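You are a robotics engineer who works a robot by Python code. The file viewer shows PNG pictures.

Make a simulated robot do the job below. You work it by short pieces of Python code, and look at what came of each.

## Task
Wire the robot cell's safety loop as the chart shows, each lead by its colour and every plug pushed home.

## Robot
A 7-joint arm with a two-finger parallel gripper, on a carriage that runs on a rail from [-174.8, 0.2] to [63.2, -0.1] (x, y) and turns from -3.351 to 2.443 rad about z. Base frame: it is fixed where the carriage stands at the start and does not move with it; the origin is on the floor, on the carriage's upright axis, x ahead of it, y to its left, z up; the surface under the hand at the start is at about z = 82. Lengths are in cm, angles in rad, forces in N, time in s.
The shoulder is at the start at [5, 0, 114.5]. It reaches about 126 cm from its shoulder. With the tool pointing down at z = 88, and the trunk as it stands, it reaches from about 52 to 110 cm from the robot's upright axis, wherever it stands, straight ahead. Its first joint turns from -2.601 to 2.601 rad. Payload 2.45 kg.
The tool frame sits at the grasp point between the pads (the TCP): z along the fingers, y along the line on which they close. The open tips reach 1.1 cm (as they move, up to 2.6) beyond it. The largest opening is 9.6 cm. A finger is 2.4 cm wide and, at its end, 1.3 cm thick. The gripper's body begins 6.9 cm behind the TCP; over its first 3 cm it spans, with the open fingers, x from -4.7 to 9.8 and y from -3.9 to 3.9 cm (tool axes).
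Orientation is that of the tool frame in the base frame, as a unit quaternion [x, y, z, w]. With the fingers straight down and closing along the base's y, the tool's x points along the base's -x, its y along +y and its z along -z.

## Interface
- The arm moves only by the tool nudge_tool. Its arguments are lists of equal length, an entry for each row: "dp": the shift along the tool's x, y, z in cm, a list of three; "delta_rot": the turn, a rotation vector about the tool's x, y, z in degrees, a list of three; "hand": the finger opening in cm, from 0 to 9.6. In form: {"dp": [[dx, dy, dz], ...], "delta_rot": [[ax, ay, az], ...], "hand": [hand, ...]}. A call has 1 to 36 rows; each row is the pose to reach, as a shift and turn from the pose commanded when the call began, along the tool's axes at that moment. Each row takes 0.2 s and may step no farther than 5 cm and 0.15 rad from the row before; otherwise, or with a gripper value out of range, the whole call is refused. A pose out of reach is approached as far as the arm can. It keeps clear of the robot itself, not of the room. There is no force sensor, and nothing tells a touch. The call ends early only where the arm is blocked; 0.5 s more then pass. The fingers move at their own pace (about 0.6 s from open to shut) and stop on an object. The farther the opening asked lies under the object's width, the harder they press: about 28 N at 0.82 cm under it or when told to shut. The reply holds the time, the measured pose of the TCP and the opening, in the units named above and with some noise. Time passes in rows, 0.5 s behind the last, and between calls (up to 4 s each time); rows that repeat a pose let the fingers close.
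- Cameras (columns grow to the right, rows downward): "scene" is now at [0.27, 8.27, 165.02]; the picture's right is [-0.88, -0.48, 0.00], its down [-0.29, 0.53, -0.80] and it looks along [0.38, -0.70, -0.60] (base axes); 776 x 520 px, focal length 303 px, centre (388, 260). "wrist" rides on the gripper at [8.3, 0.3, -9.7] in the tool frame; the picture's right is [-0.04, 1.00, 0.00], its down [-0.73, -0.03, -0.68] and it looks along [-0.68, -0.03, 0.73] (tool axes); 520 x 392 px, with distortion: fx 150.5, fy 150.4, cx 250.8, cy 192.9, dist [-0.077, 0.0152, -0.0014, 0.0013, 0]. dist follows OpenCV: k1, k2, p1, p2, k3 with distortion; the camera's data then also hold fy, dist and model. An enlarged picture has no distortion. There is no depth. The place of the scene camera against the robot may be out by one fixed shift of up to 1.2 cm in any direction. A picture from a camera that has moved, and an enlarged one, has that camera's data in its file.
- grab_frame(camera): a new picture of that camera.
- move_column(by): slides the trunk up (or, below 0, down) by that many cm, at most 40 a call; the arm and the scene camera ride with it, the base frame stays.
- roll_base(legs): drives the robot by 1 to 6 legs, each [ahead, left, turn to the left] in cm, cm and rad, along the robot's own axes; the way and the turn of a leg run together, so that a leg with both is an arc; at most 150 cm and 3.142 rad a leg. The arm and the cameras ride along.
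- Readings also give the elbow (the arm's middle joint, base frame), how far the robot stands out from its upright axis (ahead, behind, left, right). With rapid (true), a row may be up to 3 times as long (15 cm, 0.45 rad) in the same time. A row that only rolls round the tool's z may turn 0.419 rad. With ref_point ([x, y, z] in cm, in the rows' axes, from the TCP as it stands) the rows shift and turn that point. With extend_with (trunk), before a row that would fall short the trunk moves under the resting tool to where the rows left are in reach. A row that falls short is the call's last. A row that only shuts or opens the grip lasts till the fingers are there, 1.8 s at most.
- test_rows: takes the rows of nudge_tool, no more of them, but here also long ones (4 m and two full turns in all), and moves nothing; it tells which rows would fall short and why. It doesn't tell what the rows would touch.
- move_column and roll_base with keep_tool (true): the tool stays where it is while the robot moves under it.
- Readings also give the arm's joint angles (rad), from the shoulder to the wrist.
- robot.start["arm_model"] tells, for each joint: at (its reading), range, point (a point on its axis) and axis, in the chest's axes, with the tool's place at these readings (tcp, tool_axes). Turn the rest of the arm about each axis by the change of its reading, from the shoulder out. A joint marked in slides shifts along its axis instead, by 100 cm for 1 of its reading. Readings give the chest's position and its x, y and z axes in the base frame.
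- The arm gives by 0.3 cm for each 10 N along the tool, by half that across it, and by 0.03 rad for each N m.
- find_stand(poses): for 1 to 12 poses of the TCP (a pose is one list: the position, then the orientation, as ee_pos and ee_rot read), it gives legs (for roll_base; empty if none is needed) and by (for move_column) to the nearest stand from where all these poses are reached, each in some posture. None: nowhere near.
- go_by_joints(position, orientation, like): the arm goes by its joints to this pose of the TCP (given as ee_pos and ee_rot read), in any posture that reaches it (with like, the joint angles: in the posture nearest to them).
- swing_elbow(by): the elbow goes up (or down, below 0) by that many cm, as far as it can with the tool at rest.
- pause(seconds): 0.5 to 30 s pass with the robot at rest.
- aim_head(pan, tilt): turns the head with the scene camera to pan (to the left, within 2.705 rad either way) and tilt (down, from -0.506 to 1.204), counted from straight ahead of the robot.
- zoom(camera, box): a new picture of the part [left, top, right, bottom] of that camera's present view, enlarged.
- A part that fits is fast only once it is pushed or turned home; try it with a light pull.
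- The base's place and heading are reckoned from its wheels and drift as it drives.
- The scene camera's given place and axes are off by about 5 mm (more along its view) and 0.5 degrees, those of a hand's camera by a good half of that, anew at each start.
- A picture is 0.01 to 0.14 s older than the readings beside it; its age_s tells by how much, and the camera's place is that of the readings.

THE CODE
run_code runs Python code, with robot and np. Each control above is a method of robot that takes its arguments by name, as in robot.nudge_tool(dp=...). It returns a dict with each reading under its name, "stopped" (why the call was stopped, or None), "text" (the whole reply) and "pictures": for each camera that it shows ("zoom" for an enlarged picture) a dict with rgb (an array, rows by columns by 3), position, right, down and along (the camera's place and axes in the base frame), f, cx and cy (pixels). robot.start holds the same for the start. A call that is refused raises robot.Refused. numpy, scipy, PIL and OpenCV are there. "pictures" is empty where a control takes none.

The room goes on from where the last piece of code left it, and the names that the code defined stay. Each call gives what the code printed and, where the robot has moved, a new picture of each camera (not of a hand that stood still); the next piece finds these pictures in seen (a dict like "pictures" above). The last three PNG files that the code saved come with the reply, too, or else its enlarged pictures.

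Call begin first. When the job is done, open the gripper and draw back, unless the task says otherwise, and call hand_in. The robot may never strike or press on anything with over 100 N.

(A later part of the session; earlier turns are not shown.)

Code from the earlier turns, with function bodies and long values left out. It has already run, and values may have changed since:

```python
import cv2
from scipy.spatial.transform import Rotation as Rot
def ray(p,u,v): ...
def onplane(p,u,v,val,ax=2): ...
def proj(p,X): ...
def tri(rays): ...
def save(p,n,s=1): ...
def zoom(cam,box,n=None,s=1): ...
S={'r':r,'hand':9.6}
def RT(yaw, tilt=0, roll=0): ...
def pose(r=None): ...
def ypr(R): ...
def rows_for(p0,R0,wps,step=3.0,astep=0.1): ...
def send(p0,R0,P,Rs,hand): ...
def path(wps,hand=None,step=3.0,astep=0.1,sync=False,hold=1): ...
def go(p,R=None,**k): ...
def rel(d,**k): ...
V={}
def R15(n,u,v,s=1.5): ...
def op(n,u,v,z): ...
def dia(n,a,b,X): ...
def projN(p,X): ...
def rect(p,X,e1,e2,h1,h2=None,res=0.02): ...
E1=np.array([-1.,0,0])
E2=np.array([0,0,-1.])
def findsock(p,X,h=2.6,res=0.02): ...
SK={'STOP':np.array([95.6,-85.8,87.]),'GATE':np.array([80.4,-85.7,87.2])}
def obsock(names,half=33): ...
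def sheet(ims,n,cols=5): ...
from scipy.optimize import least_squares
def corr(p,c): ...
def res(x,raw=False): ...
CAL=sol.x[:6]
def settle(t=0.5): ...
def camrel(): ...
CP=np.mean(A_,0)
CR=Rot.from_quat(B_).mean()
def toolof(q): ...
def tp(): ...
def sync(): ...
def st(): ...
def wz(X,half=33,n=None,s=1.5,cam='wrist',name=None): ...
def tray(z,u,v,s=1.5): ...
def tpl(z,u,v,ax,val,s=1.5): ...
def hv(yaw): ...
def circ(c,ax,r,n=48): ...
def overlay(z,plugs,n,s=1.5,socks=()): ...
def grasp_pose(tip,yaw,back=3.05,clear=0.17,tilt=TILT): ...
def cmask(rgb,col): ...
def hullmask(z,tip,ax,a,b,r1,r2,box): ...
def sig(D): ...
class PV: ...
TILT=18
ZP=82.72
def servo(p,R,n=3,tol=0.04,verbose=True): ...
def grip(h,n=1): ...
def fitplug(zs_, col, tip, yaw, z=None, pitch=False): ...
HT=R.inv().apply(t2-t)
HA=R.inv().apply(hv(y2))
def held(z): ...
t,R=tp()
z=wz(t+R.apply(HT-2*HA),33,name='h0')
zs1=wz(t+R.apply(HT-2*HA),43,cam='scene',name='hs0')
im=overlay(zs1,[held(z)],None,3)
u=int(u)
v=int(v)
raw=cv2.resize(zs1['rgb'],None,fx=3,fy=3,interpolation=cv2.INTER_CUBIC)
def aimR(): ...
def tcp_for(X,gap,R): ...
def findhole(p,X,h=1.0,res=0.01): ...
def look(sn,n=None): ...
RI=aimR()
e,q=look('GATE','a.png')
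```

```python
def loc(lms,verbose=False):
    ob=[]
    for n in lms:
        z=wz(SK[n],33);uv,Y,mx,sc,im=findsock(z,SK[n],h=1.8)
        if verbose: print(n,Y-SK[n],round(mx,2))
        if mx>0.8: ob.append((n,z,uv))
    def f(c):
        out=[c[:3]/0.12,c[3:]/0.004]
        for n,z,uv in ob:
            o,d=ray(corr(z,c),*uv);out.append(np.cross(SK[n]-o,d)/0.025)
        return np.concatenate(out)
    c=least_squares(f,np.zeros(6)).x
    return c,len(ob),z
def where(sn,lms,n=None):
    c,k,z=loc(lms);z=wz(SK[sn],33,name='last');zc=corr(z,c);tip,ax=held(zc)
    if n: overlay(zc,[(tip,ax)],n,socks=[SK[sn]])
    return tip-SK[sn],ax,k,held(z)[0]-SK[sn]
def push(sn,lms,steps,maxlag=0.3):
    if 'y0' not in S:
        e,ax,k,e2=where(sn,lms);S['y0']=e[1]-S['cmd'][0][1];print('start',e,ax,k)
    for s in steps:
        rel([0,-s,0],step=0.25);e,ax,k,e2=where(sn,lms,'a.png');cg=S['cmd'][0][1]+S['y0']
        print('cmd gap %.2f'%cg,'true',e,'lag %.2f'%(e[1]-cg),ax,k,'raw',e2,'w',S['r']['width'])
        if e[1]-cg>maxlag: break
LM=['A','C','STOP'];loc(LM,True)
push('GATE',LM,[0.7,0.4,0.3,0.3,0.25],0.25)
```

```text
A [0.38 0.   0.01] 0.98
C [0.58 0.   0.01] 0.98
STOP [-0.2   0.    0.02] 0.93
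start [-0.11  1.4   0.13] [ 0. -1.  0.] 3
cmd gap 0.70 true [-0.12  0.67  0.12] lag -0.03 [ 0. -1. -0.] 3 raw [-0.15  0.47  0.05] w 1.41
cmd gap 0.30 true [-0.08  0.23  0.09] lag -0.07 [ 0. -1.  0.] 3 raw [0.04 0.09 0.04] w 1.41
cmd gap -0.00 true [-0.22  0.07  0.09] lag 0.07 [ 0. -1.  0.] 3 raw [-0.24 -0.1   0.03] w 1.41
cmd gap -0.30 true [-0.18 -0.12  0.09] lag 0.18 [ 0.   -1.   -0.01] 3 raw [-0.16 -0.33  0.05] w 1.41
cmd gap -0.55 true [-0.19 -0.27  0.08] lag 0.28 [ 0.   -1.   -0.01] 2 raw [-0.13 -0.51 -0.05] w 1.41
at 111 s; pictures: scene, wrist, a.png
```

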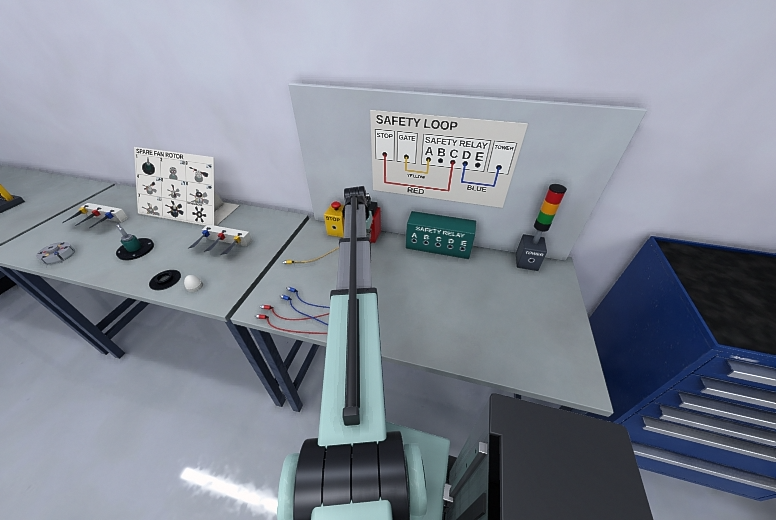

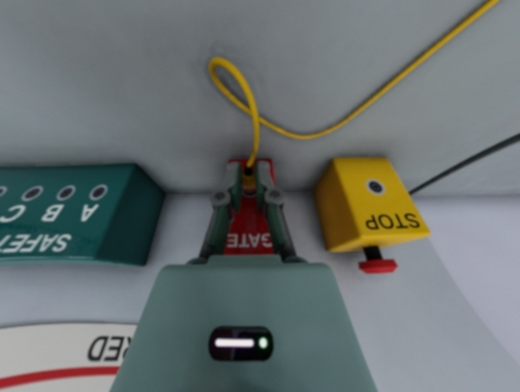

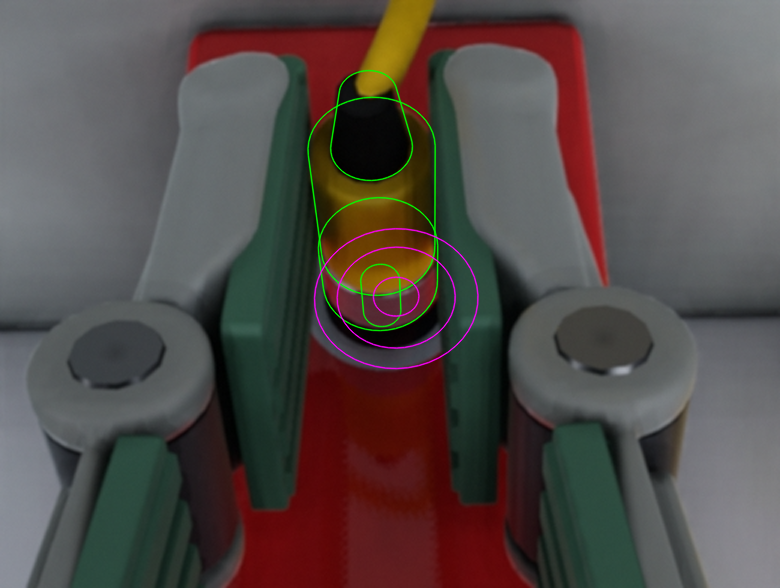

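```python
push('GATE',LM,[0.2,0.2,0.2],0.55)
_=wz(SK['GATE'],33,'b.png',s=2)
```

```text
cmd gap -0.75 true [-0.18 -0.33  0.08] lag 0.42 [ 0.   -1.   -0.01] 3 raw [-0.2  -0.53 -0.05] w 1.41
cmd gap -0.95 true [-0.18 -0.42  0.08] lag 0.53 [ 0.   -1.   -0.01] 3 raw [-0.15 -0.67  0.06] w 1.41
cmd gap -1.15 true [-0.16 -0.75  0.06] lag 0.40 [ 0.   -1.   -0.01] 3 raw [-0.08 -0.91 -0.01] w 1.41
at 114 s; pictures: scene, wrist, a.png, b.png
```

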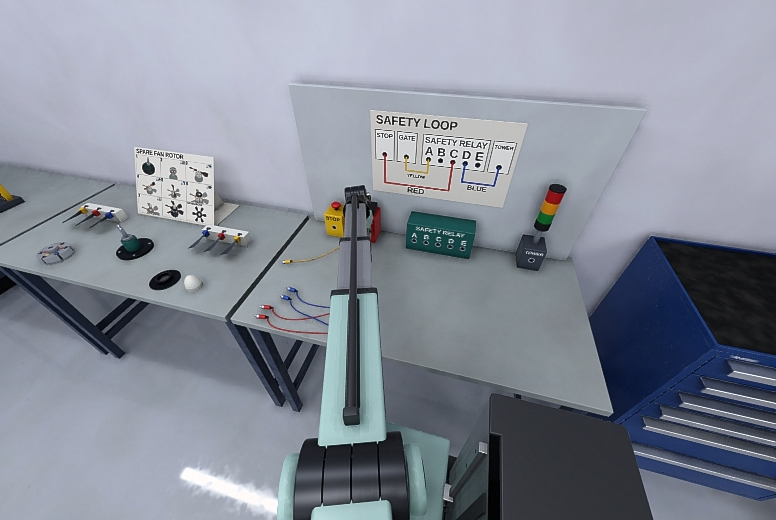

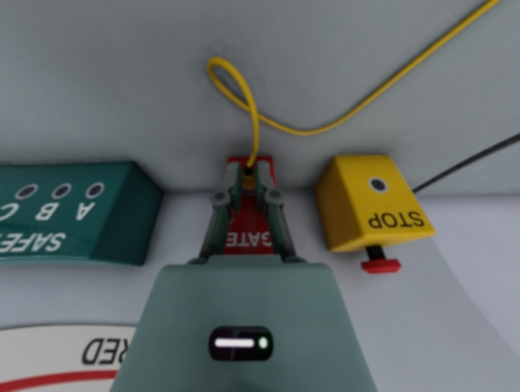

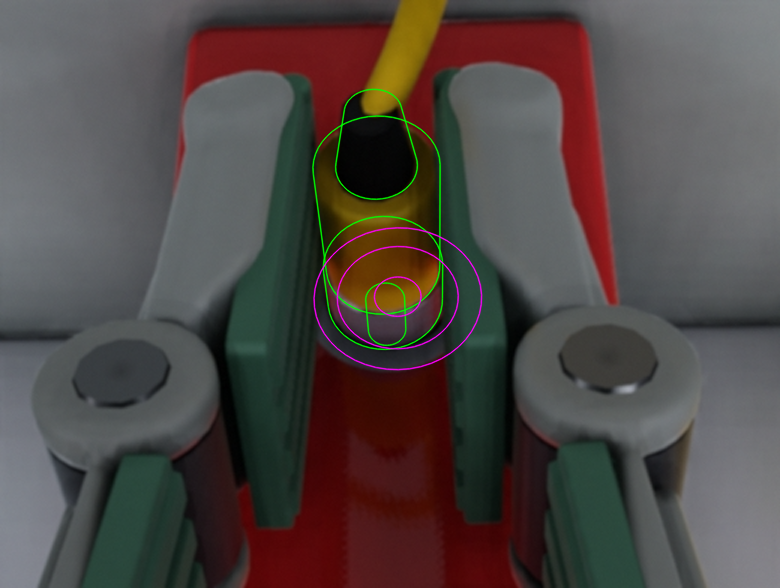

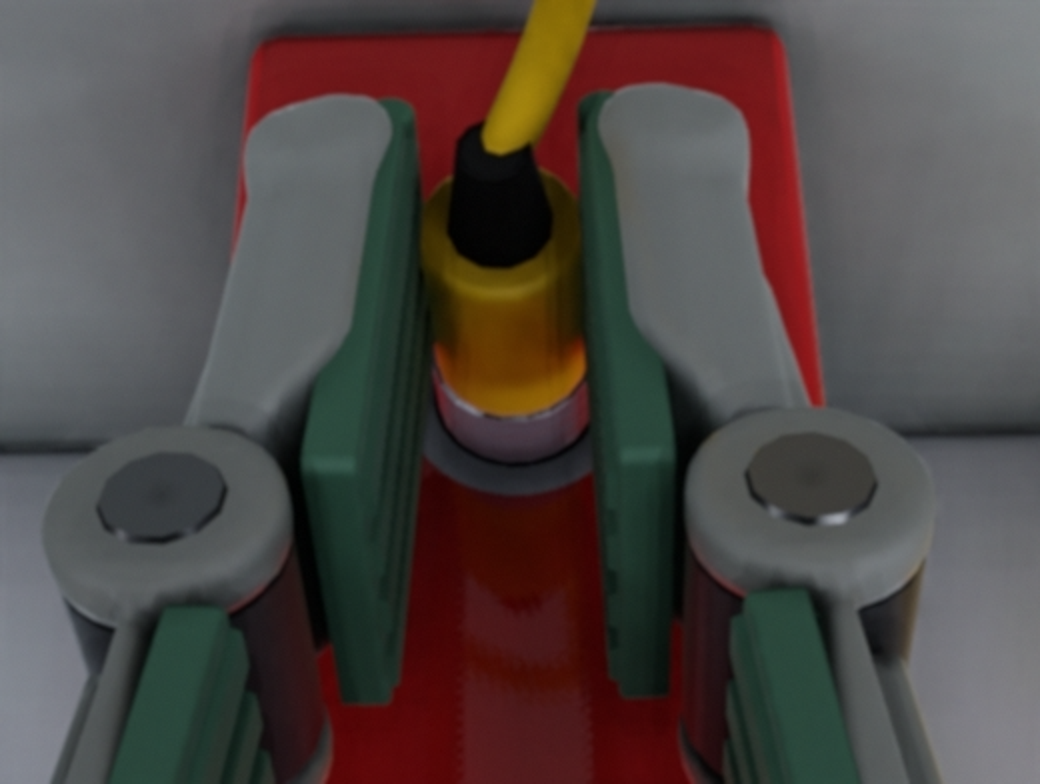

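```python
push('GATE',LM,[0.15,0.15],0.7)
_=wz(SK['GATE'],33,'b.png',s=2)
```

```text
cmd gap -1.30 true [-0.17 -0.81  0.06] lag 0.49 [ 0.   -1.   -0.01] 2 raw [-0.06 -1.03 -0.01] w 1.41
cmd gap -1.45 true [-0.17 -0.8   0.07] lag 0.65 [ 0.   -1.   -0.01] 3 raw [-0.18 -0.89  0.03] w 1.41
at 115 s; pictures: scene, wrist, a.png, b.png
```

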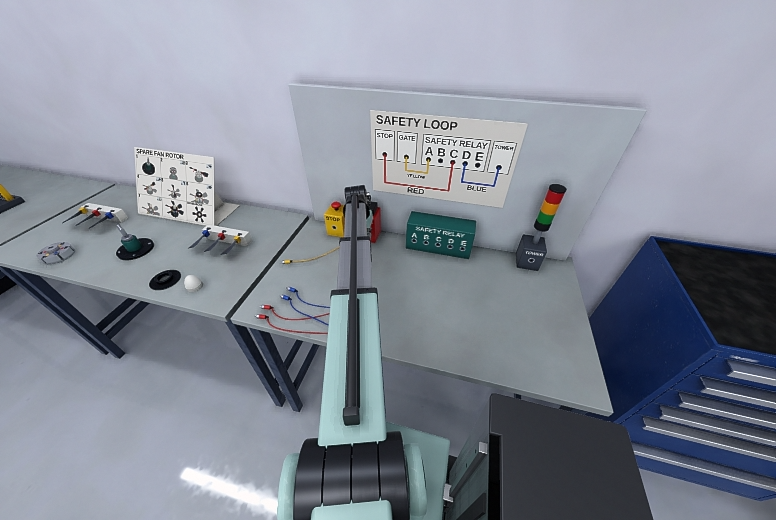

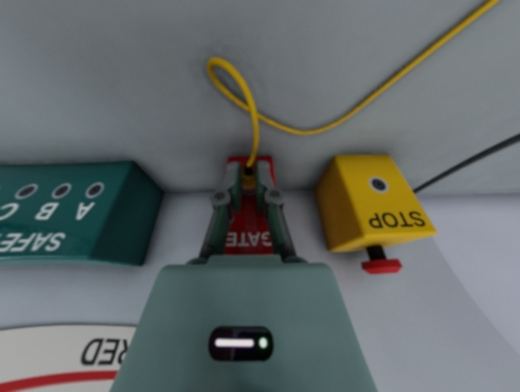

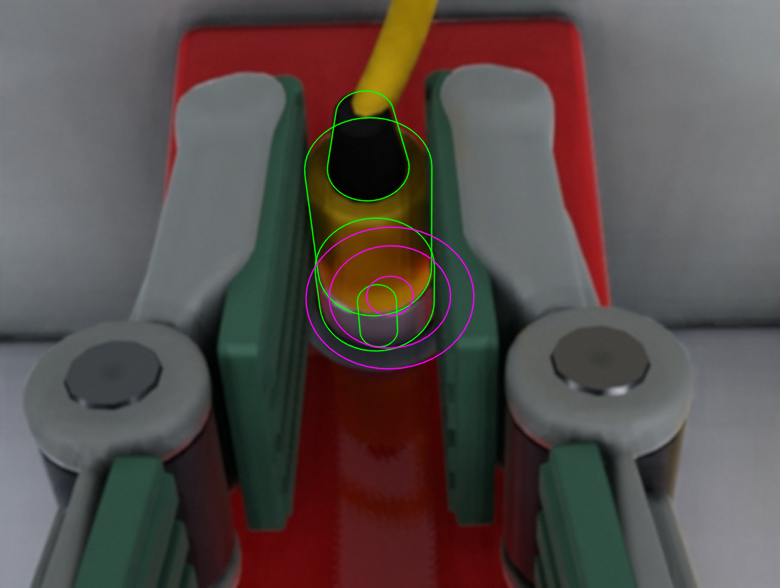

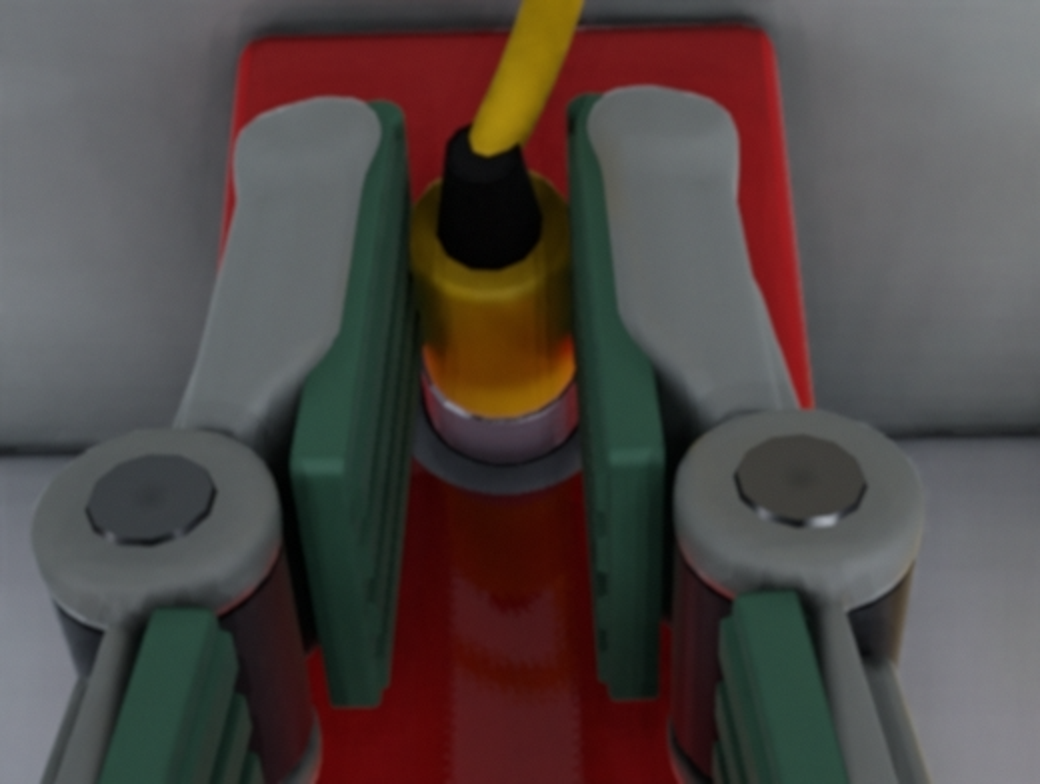

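```python
push('GATE',LM,[-0.6,-0.15,0.15],0.7)
grip(2.8,3)
rel([0,1.0,4],step=1.0)
rel([0,4,3],step=2)
_=wz(SK['GATE']+[0,1.5,0],33,'b.png',s=1.5)
go([100,-66,97],RT(-20,TILT),step=3)
_=wz(SK['GATE']+[0,1.5,0],43,'c.png',s=1.5,cam='scene')
```

```text
cmd gap -0.85 true [-0.18 -0.81  0.07] lag 0.04 [ 0. -1. -0.] 2 raw [-0.14 -1.05  0.07] w 1.41
cmd gap -0.70 true [-0.14 -0.81  0.07] lag -0.11 [ 0. -1.  0.] 3 raw [-0.01 -0.91 -0.17] w 1.41
cmd gap -0.85 true [-0.16 -0.8   0.07] lag 0.05 [ 0. -1.  0.] 3 raw [-0.05 -0.88 -0.06] w 1.41
at 124 s; pictures: scene, wrist, a.png, b.png, c.png
```

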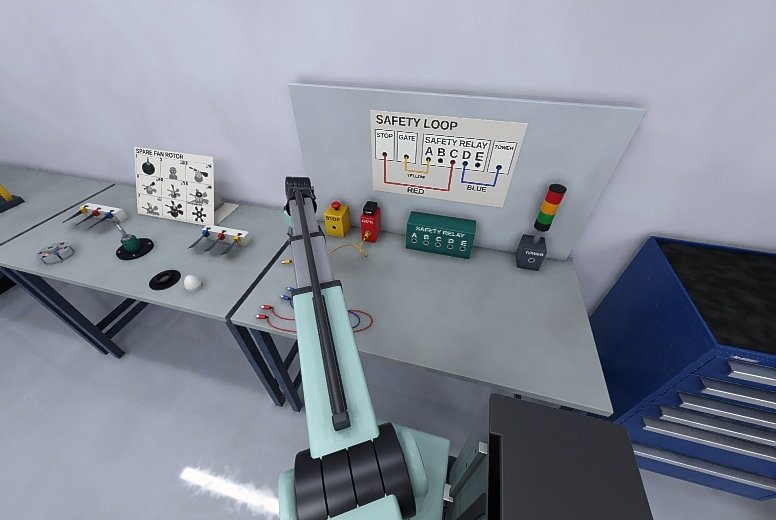

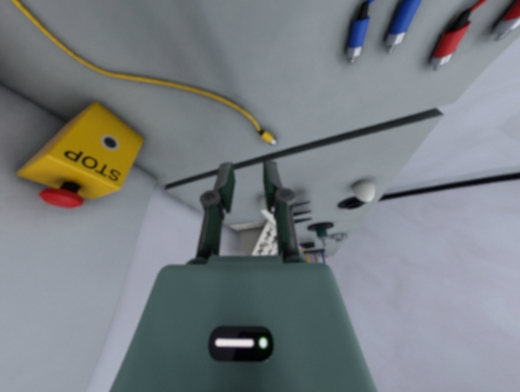

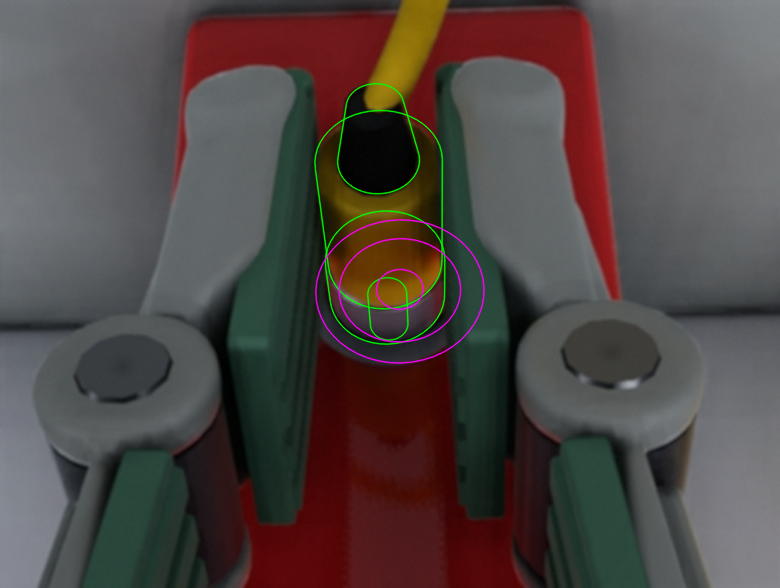

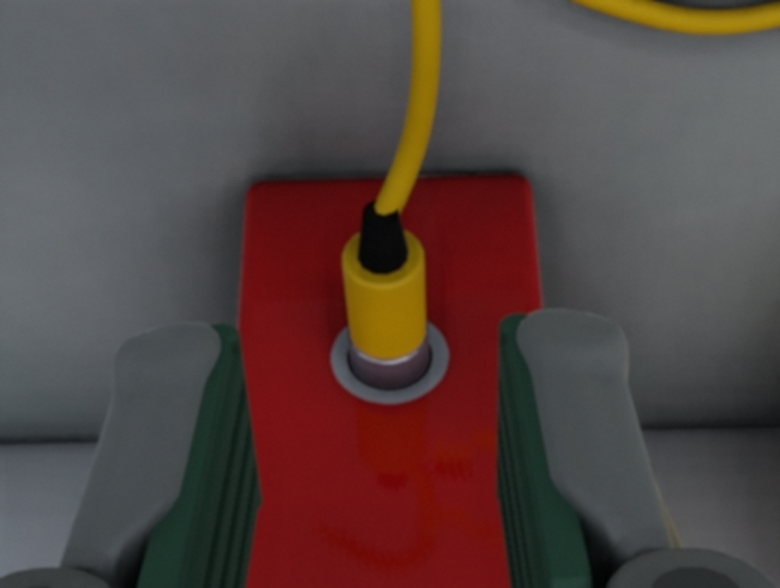

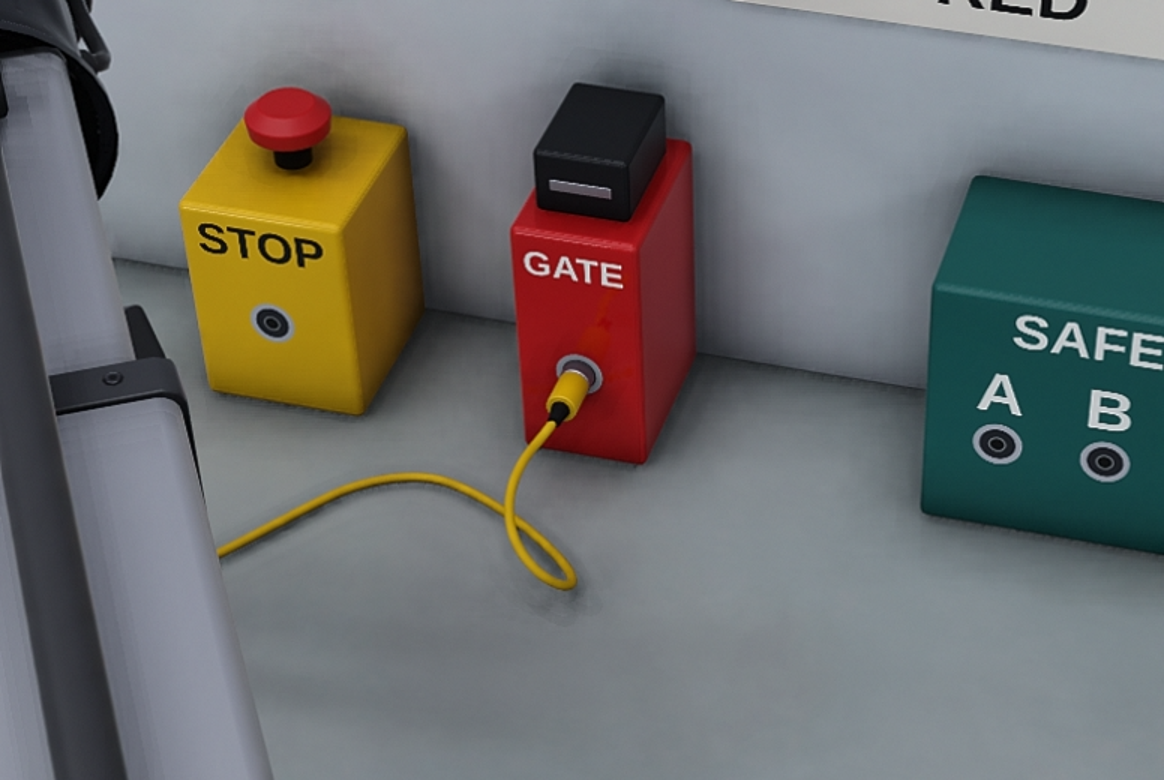

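```python
del S['y0']
pw=corr(robot.grab_frame(camera='wrist')['pictures']['wrist'],CAL)
X=onplane(pw,268,137,ZP);print(X)
z=wz(X,33,'a.png',name='p0')
go(X+[0,0,9],RT(15,0));st()
z=wz(X,33,'b.png',name='p1')
```

```text
[107.04 -65.41  82.72]
cam-pos [106.93 -65.32  91.66] [15.22 -0.12 -0.  ] | ee [106.86 -65.35  91.67] w 2.8 | cmd [107.04 -65.41  91.72] [15. -0.  0.] t 125.9
at 126 s; pictures: scene, wrist, a.png, b.png
```

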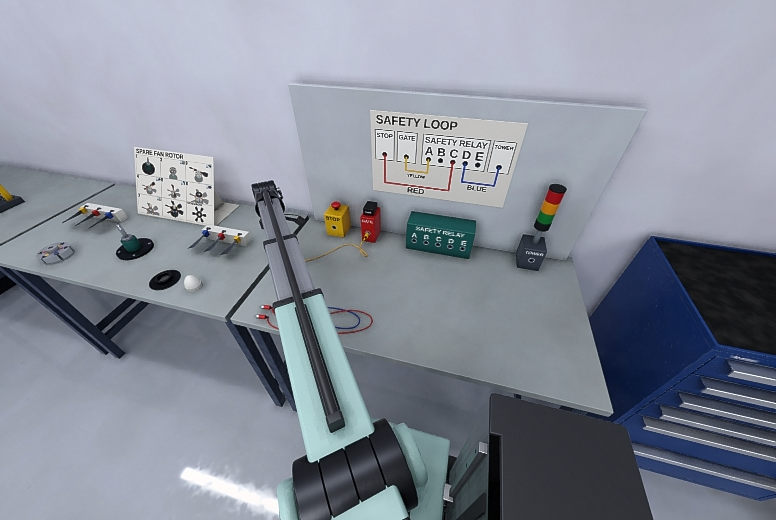

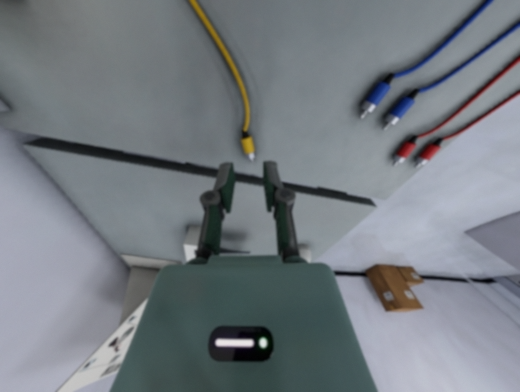

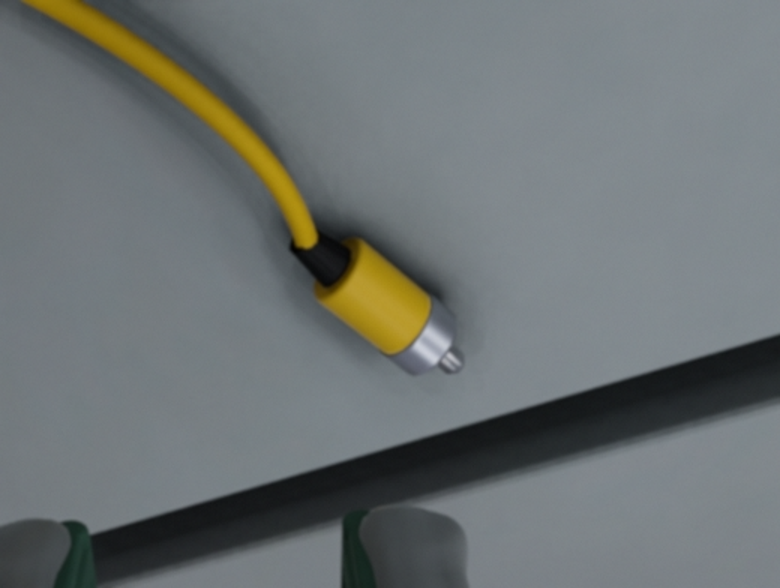

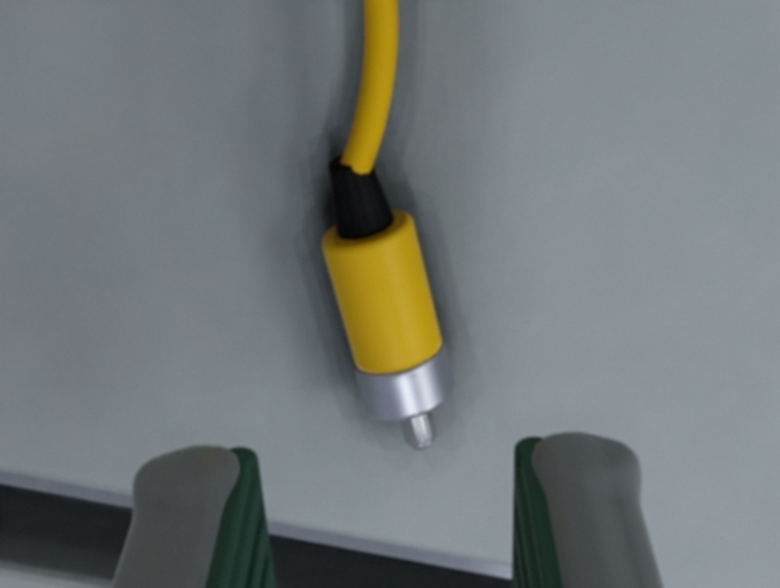

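```python
def filt(w=0.4):
    t1,R1=tp();t2,R2=pose();t=(t1+t2)/2
    c,Rc=S['cmd'];e=((R1*Rc.inv()).as_rotvec()+(R2*Rc.inv()).as_rotvec())/2
    S['cmd']=(c+w*(t-c),Rot.from_rotvec(w*e)*Rc);return t-c
def guess(name,tipuv,bootuv):
    a=op(name,*tipuv,ZP);b=op(name,*bootuv,ZP);d=a-b;print('len',np.linalg.norm(d));return a,np.degrees(np.arctan2(d[1],d[0]))
def descend(tip,yaw,col,hand=3.0,back=2.7):
    G,R,d=grasp_pose(tip,yaw,back=back,tilt=TILT,clear=0.15)
    go(G+[0,0,5],R,hand=hand);print(filt())
    go(G+[0,0,3],R);print(filt())
    z=wz(tip-2*hv(yaw),33,name='d0');tip2,yaw2,e=fitplug([z],col,tip,yaw,ZP);print('refit',tip2,yaw2,e)
    overlay(z,[(tip2,hv(yaw2))],'b.png')
    if np.linalg.norm(tip2-tip)>0.8 or abs(yaw2-yaw)>8: print('moved!');return tip2,yaw2
    tip=(tip+tip2)/2;yaw=(yaw+yaw2)/2
    G,R,d=grasp_pose(tip,yaw,back=back,tilt=TILT,clear=0.15)
    go(G+[0,0,1.6],R);print(filt(0.3))
    go(G+[0,0,0.5],R,step=0.6);print(filt(0.3))
    go(G,R);st()
    z=wz(tip-2*hv(yaw),33,name='d1');overlay(z,[(tip,hv(yaw))],'a.png')
    return tip,yaw
tip,yaw=guess('p1',(421,445),(353,167));print(tip,yaw)
tip,yaw,e=fitplug([V['p1']],'y',tip,yaw,ZP);print(tip,yaw,e)
filt(0.5)
tip,yaw=descend(tip,yaw,'y',3.2)
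```

```text
len 4.597806022785351
[109.36 -64.39  82.72] 25.573836255667022
[109.24 -64.42  82.72] 26.506727034266454 0.049760576927374706
[-0.02 -0.07  0.13]
[-0.06 -0.02  0.04]
refit [109.2  -64.5   82.72] 26.62842776755741 0.089804918776166
[-0.08 -0.09 -0.05]
[-0.01 -0.   -0.02]
cam-pos [106.17 -65.95  84.99] [26.4  17.87 -0.04] | ee [106.23 -66.    84.95] w 3.19 | cmd [106.13 -65.94  84.96] [26.57 18.    0.  ] t 130.1
at 130 s; pictures: scene, wrist, b.png, a.png
```

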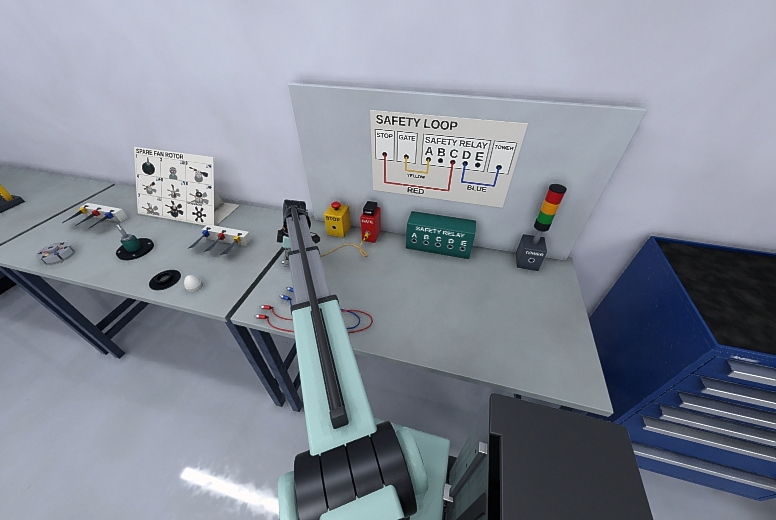

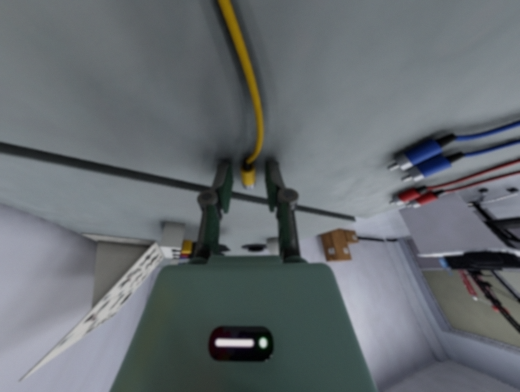

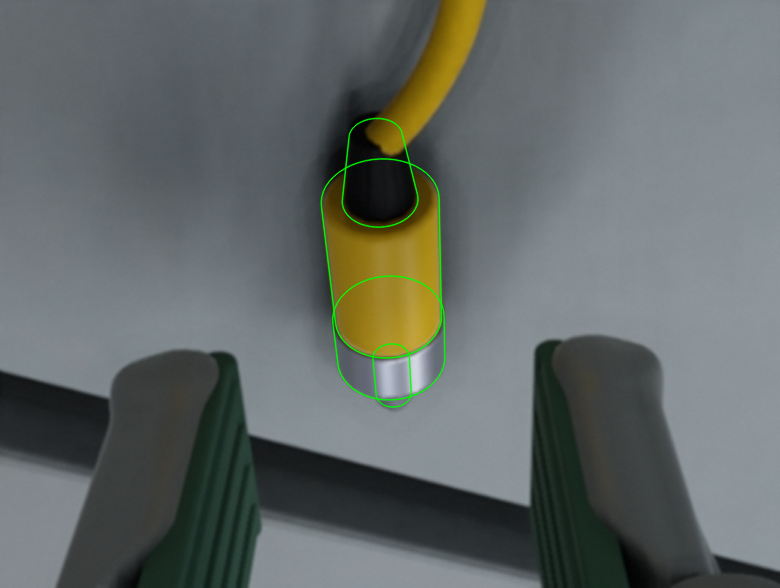

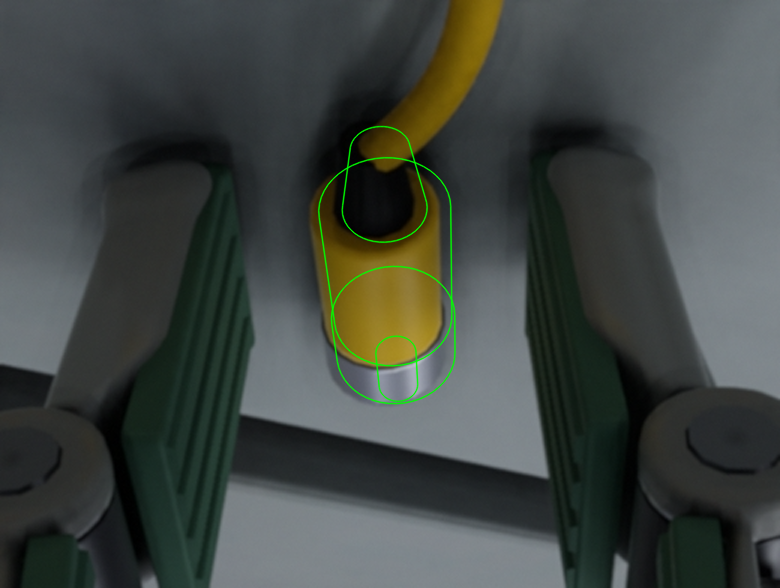

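```python
def camfrom(z,t,R):
    q=dict(z);q['position']=t+R.apply(CP);q['right'],q['down'],q['along']=(R*CR).as_matrix().T;return q
def close(tip,yaw,col):
    global HT,HA
    grip(1.7,2);grip(0.4,2);st()
    z=wz(tip-2*hv(yaw),33,name='g2');t,R=S['cmd'];z=camfrom(z,t,R)
    t2,y2,e=fitplug([z],col,tip,yaw,ZP);print(t2,y2,e)
    HT=R.inv().apply(t2-t);HA=R.inv().apply(hv(y2));print('HT',HT,HA)
    overlay(z,[(t2,hv(y2))],'a.png')
def showheld(n):
    t,R=tp();z=wz(t+R.apply(HT-2*HA),33,name='h0');overlay(z,[held(z)],n)
close(tip,yaw,'y')
assert 1.3<S['r']['width']<1.55
rel([0,0,4],step=1.0)
RI=aimR();print(ypr(RI))
path([([95,-62,92],RT(-10,TILT)),([78,-63,92],RT(-60,TILT)),([64,-70,91],RI)],step=2);filt()
showheld('b.png')
```

```text
cam-pos [106.16 -65.95  84.97] [26.4  17.87 -0.03] | ee [106.23 -66.    84.94] w 1.43 | cmd [106.13 -65.94  84.96] [26.57 18.    0.  ] t 131.6
[108.93 -64.61  82.72] 26.66463581807603 0.15900925550598988
HT [-2.26 -0.07  3.09] [-0.95  0.    0.31]
[-90.1  18.    0. ]
at 138 s; pictures: scene, wrist, a.png, b.png
```

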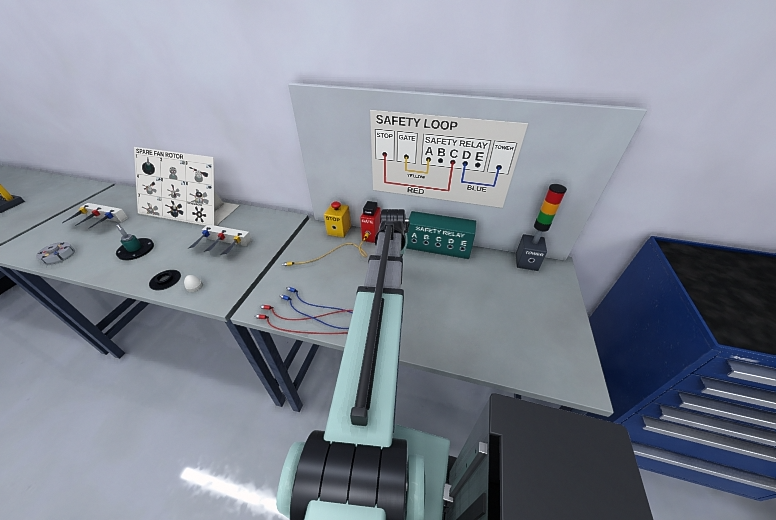

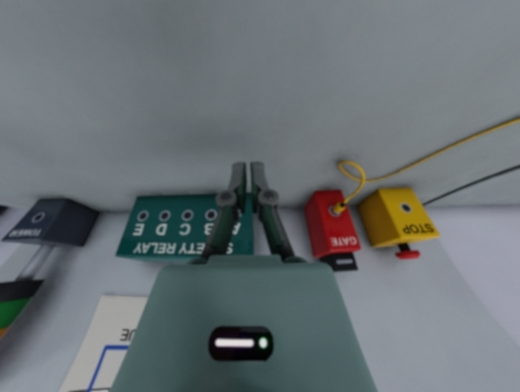

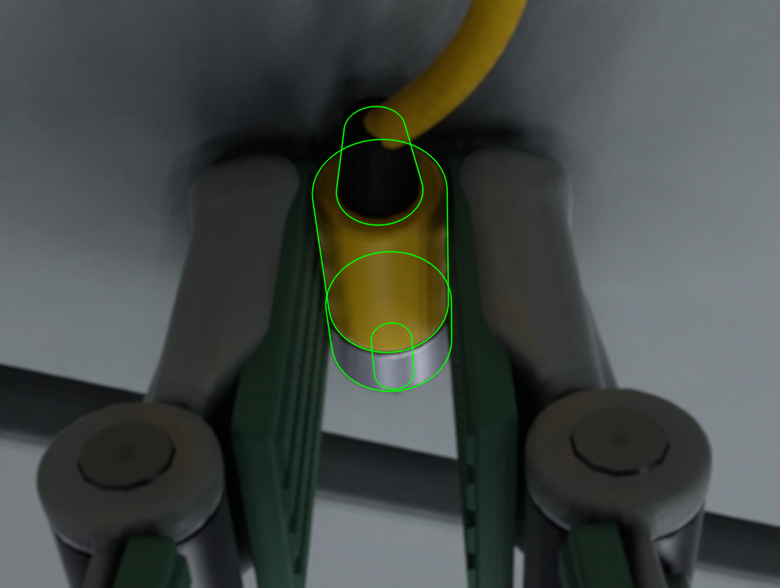

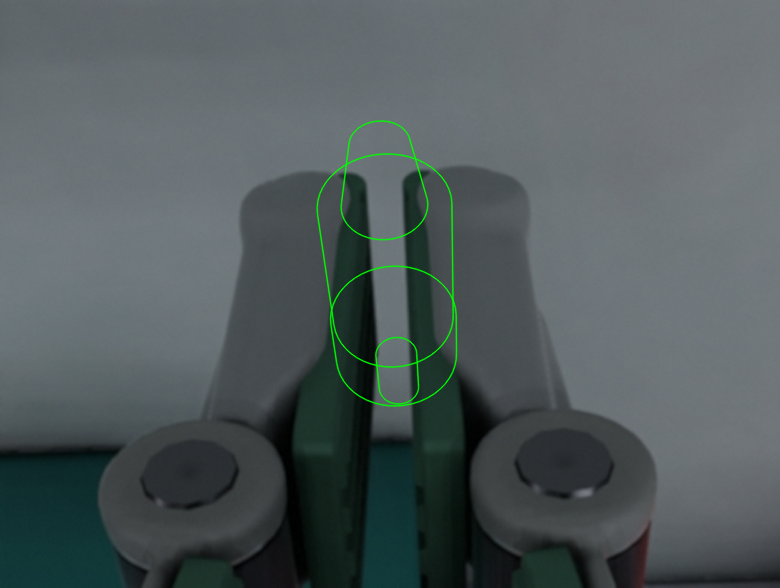

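```python
path([([85,-64,96],RT(-40,10)),([106.5,-65.5,92],RT(20,0))],hand=3.2);filt()
pw=corr(robot.grab_frame(camera='wrist')['pictures']['wrist'],CAL)
z=wz([107,-65,ZP],45,'b.png',name='p1')
```

```text
at 143 s; pictures: scene, wrist, b.png
```

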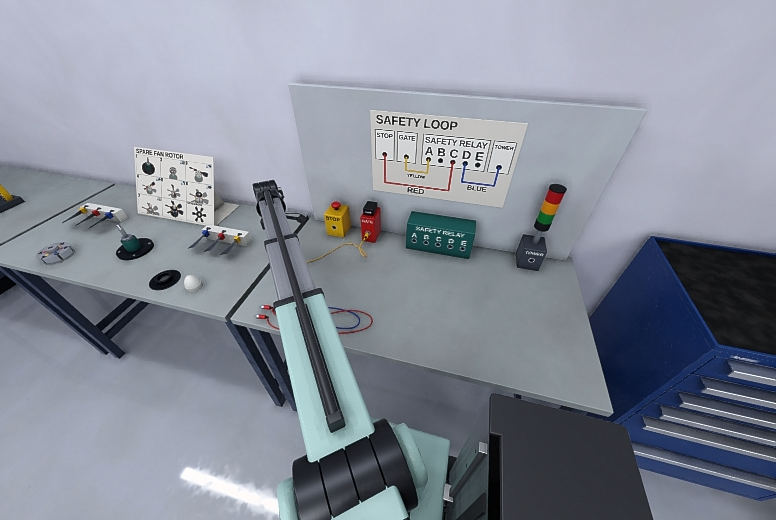

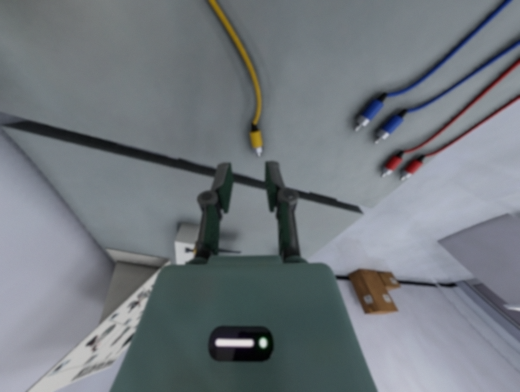

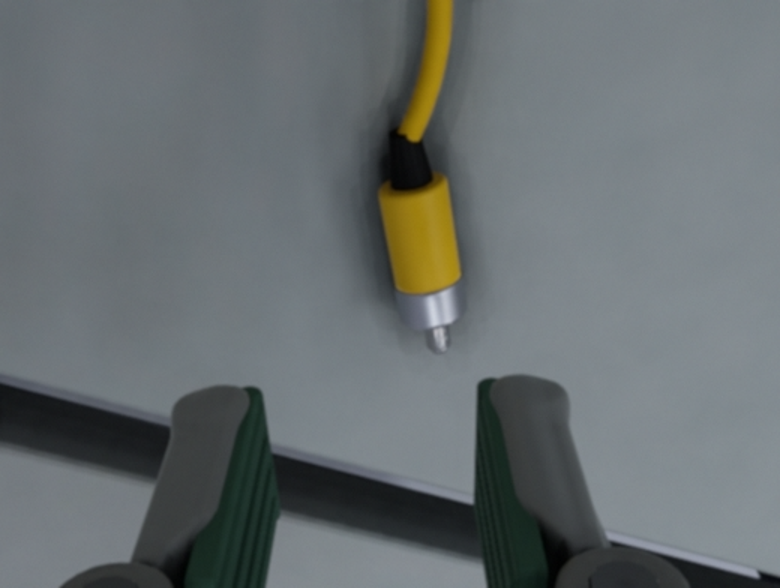

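```python
TILT=8
tip,yaw=guess('p1',(440,350),(406,137))
tip,yaw,e=fitplug([V['p1']],'y',tip,yaw,ZP);print(tip,yaw,e)
tip,yaw=descend(tip,yaw,'y',3.0,back=2.8)
def appar(tip,yaw,col):
    z=wz(tip-2*hv(yaw),33,name='d1');t,R=S['cmd'];z=camfrom(z,t,R)
    t2,y2,e=fitplug([z],col,tip,yaw,ZP);return (t2-tip)@hv(yaw),t2,y2
for i in range(5):
    a,t2,y2=appar(tip,yaw,'y');print('cmd z %.2f'%S['cmd'][0][2],'apparent along %.3f'%a,t2,y2,tp()[0][2],pose()[0][2])
    if i==0:a0=a
    if abs(a-a0)>0.15 or i==4: break
    rel([0,0,-0.1])
```

```text
len 4.544998140302971
[107.65 -63.68  82.72] 28.65729789115958 0.05916842854828756
[-0.05 -0.02  0.06]
[-0.06 -0.02 -0.  ]
refit [107.66 -63.6   82.72] 28.570083078312887 0.06773851394572544
[ 0.12 -0.03 -0.05]
[ 0.01 -0.05 -0.07]
cam-pos [104.93 -64.96  84.89] [28.9   8.12 -0.08] | ee [104.85 -64.93  84.9 ] w 2.96 | cmd [104.9  -65.07  84.86] [28.61  8.    0.  ] t 146.9
cmd z 84.86 apparent along -0.009 [107.7  -63.73  82.72] 28.509745885971356 84.89431799919558 84.9
cmd z 84.76 apparent along 0.019 [107.72 -63.72  82.72] 28.474380033068847 84.64577870523529 84.74
cmd z 84.66 apparent along -0.091 [107.63 -63.78  82.72] 28.218998963686207 84.64618582832824 84.73
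cmd z 84.56 apparent along -0.201 [107.53 -63.83  82.72] 28.136063417035043 84.64304914803569 84.73
at 148 s; pictures: scene, wrist, b.png, a.png
```

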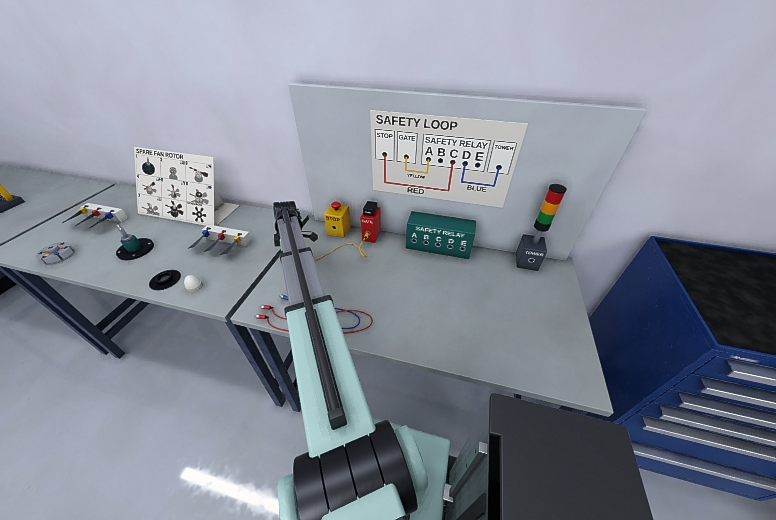

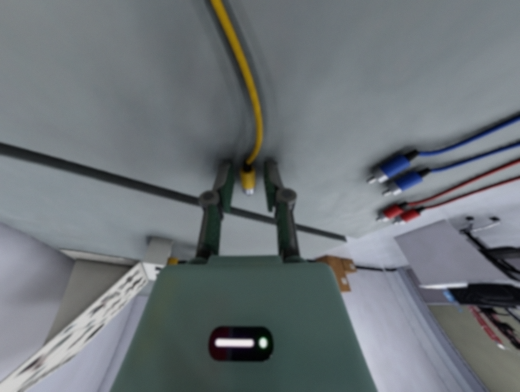

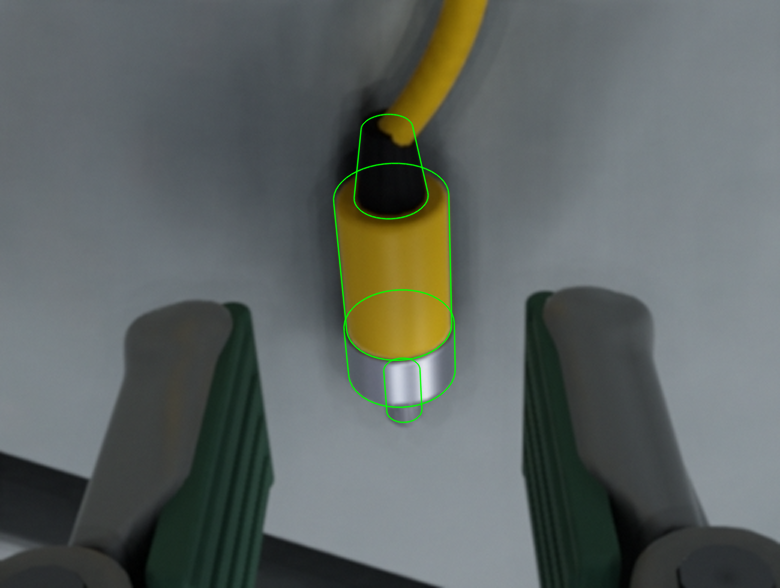

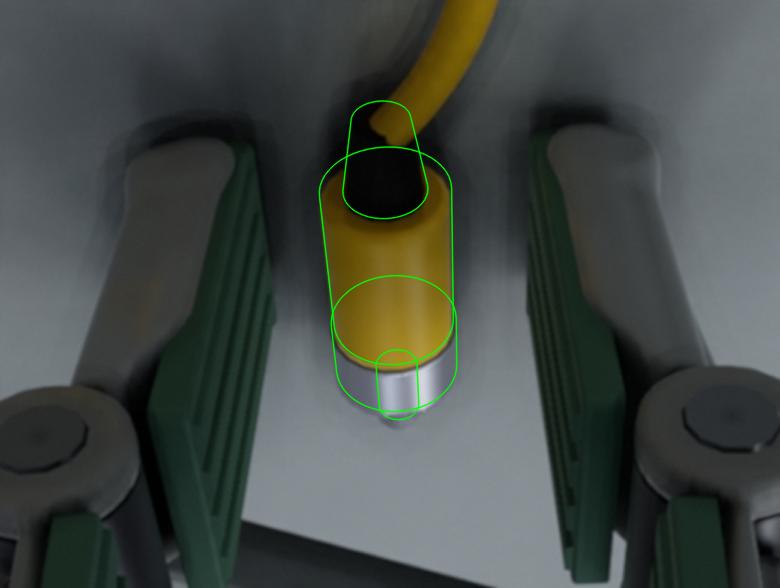

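```python
rel([0,0,0.23])
close(tip,yaw,'y')
rel([0,0,2],step=0.5);print(S['r']['width'])
showheld('b.png')
```

```text
cam-pos [104.97 -65.    84.86] [28.94  8.   -0.05] | ee [105.01 -65.17  84.86] w 1.43 | cmd [104.9  -65.07  84.79] [28.61  8.    0.  ] t 150.5
[107.6  -63.67  82.72] 28.613560123009112 0.12608422136381262
HT [-2.72 -0.06  2.48] [-0.99 -0.    0.14]
1.43
at 152 s; pictures: scene, wrist, a.png, b.png
```

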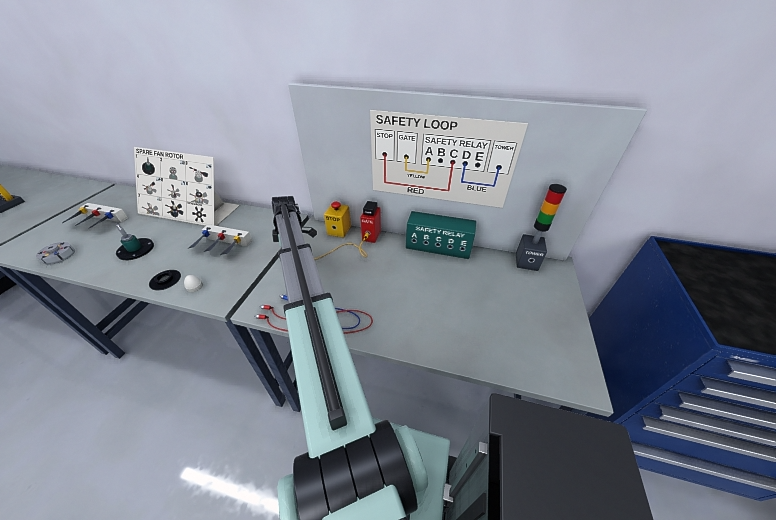

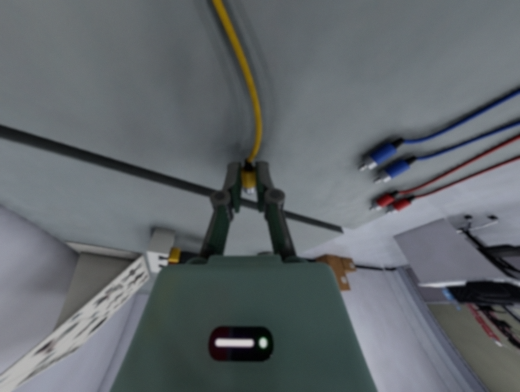

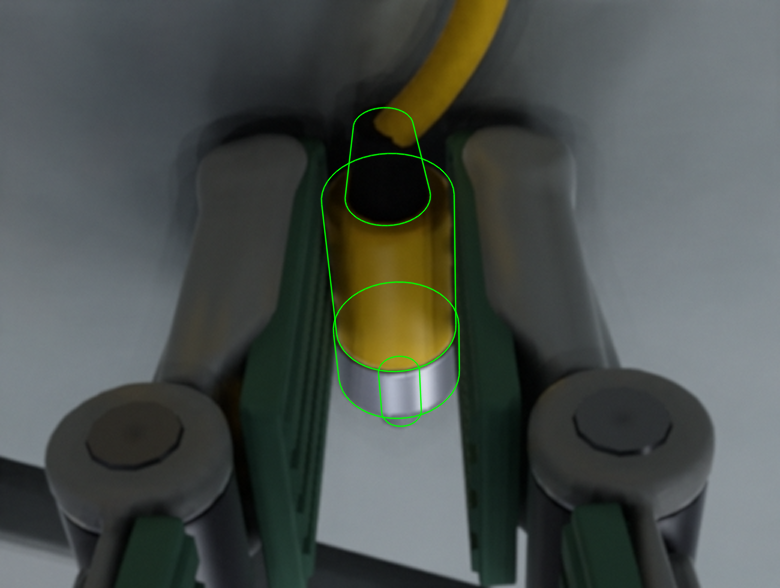

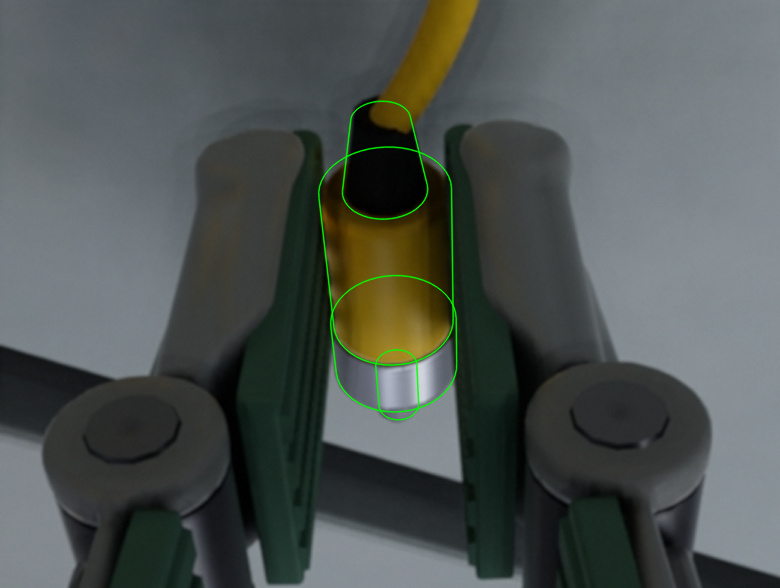

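```python
def look(sn,n=None):
    X=SK[sn];z=wz(X,33,name='last');z=camfrom(z,*S['cmd']);Y,q=findhole(z,X);tip,ax=held(z)
    print(sn,'hole-nominal',Y-X,'q',round(q,2),'| tip-hole',tip-Y,'w',S['r']['width'])
    if n: overlay(z,[(tip,ax)],n,socks=[Y])
    return tip-Y,q
def align(sn):
    RI=aimR()
    for gap,w in [(5,.6),(4,.5),(3,.35),(2.2,.3)]:
        go(tcp_for(SK[sn],gap,RI),RI,step=1.5);print(filt(w))
    e,q=look(sn);assert q>0.75
    rel([-e[0],-(e[1]-1.7),-e[2]],step=0.5);print(filt(0.25));e,q=look(sn);assert q>0.75
    rel([-e[0],-(e[1]-1.2),-e[2]],step=0.5);print(filt(0.2));e,q=look(sn,'a.png')
    return e
RI=aimR();print(ypr(RI))
rel([0,0,3],step=1.0)
path([([95,-62,91],RT(-10,TILT)),([78,-63,91],RT(-60,TILT)),([64,-70,90],RI)],step=2);filt()
assert S['r']['width']>1.3
e=align('A')
```

```text
[-90.   8.   0.]
[-0.02 -0.11  0.02]
[-0.01 -0.02  0.01]
[ 0.19 -0.04 -0.03]
[0.09 0.02 0.01]
A hole-nominal [ 0.08  0.   -0.03] q 0.96 | tip-hole [-0.06  2.21  0.03] w 1.43
[ 0.   -0.02 -0.06]
A hole-nominal [ 0.11  0.   -0.07] q 0.95 | tip-hole [-0.03  1.7   0.03] w 1.43
[ 0.02 -0.03 -0.01]
A hole-nominal [ 0.11  0.   -0.05] q 0.96 | tip-hole [ 0.    1.2  -0.02] w 1.43
at 164 s; pictures: scene, wrist, a.png
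```

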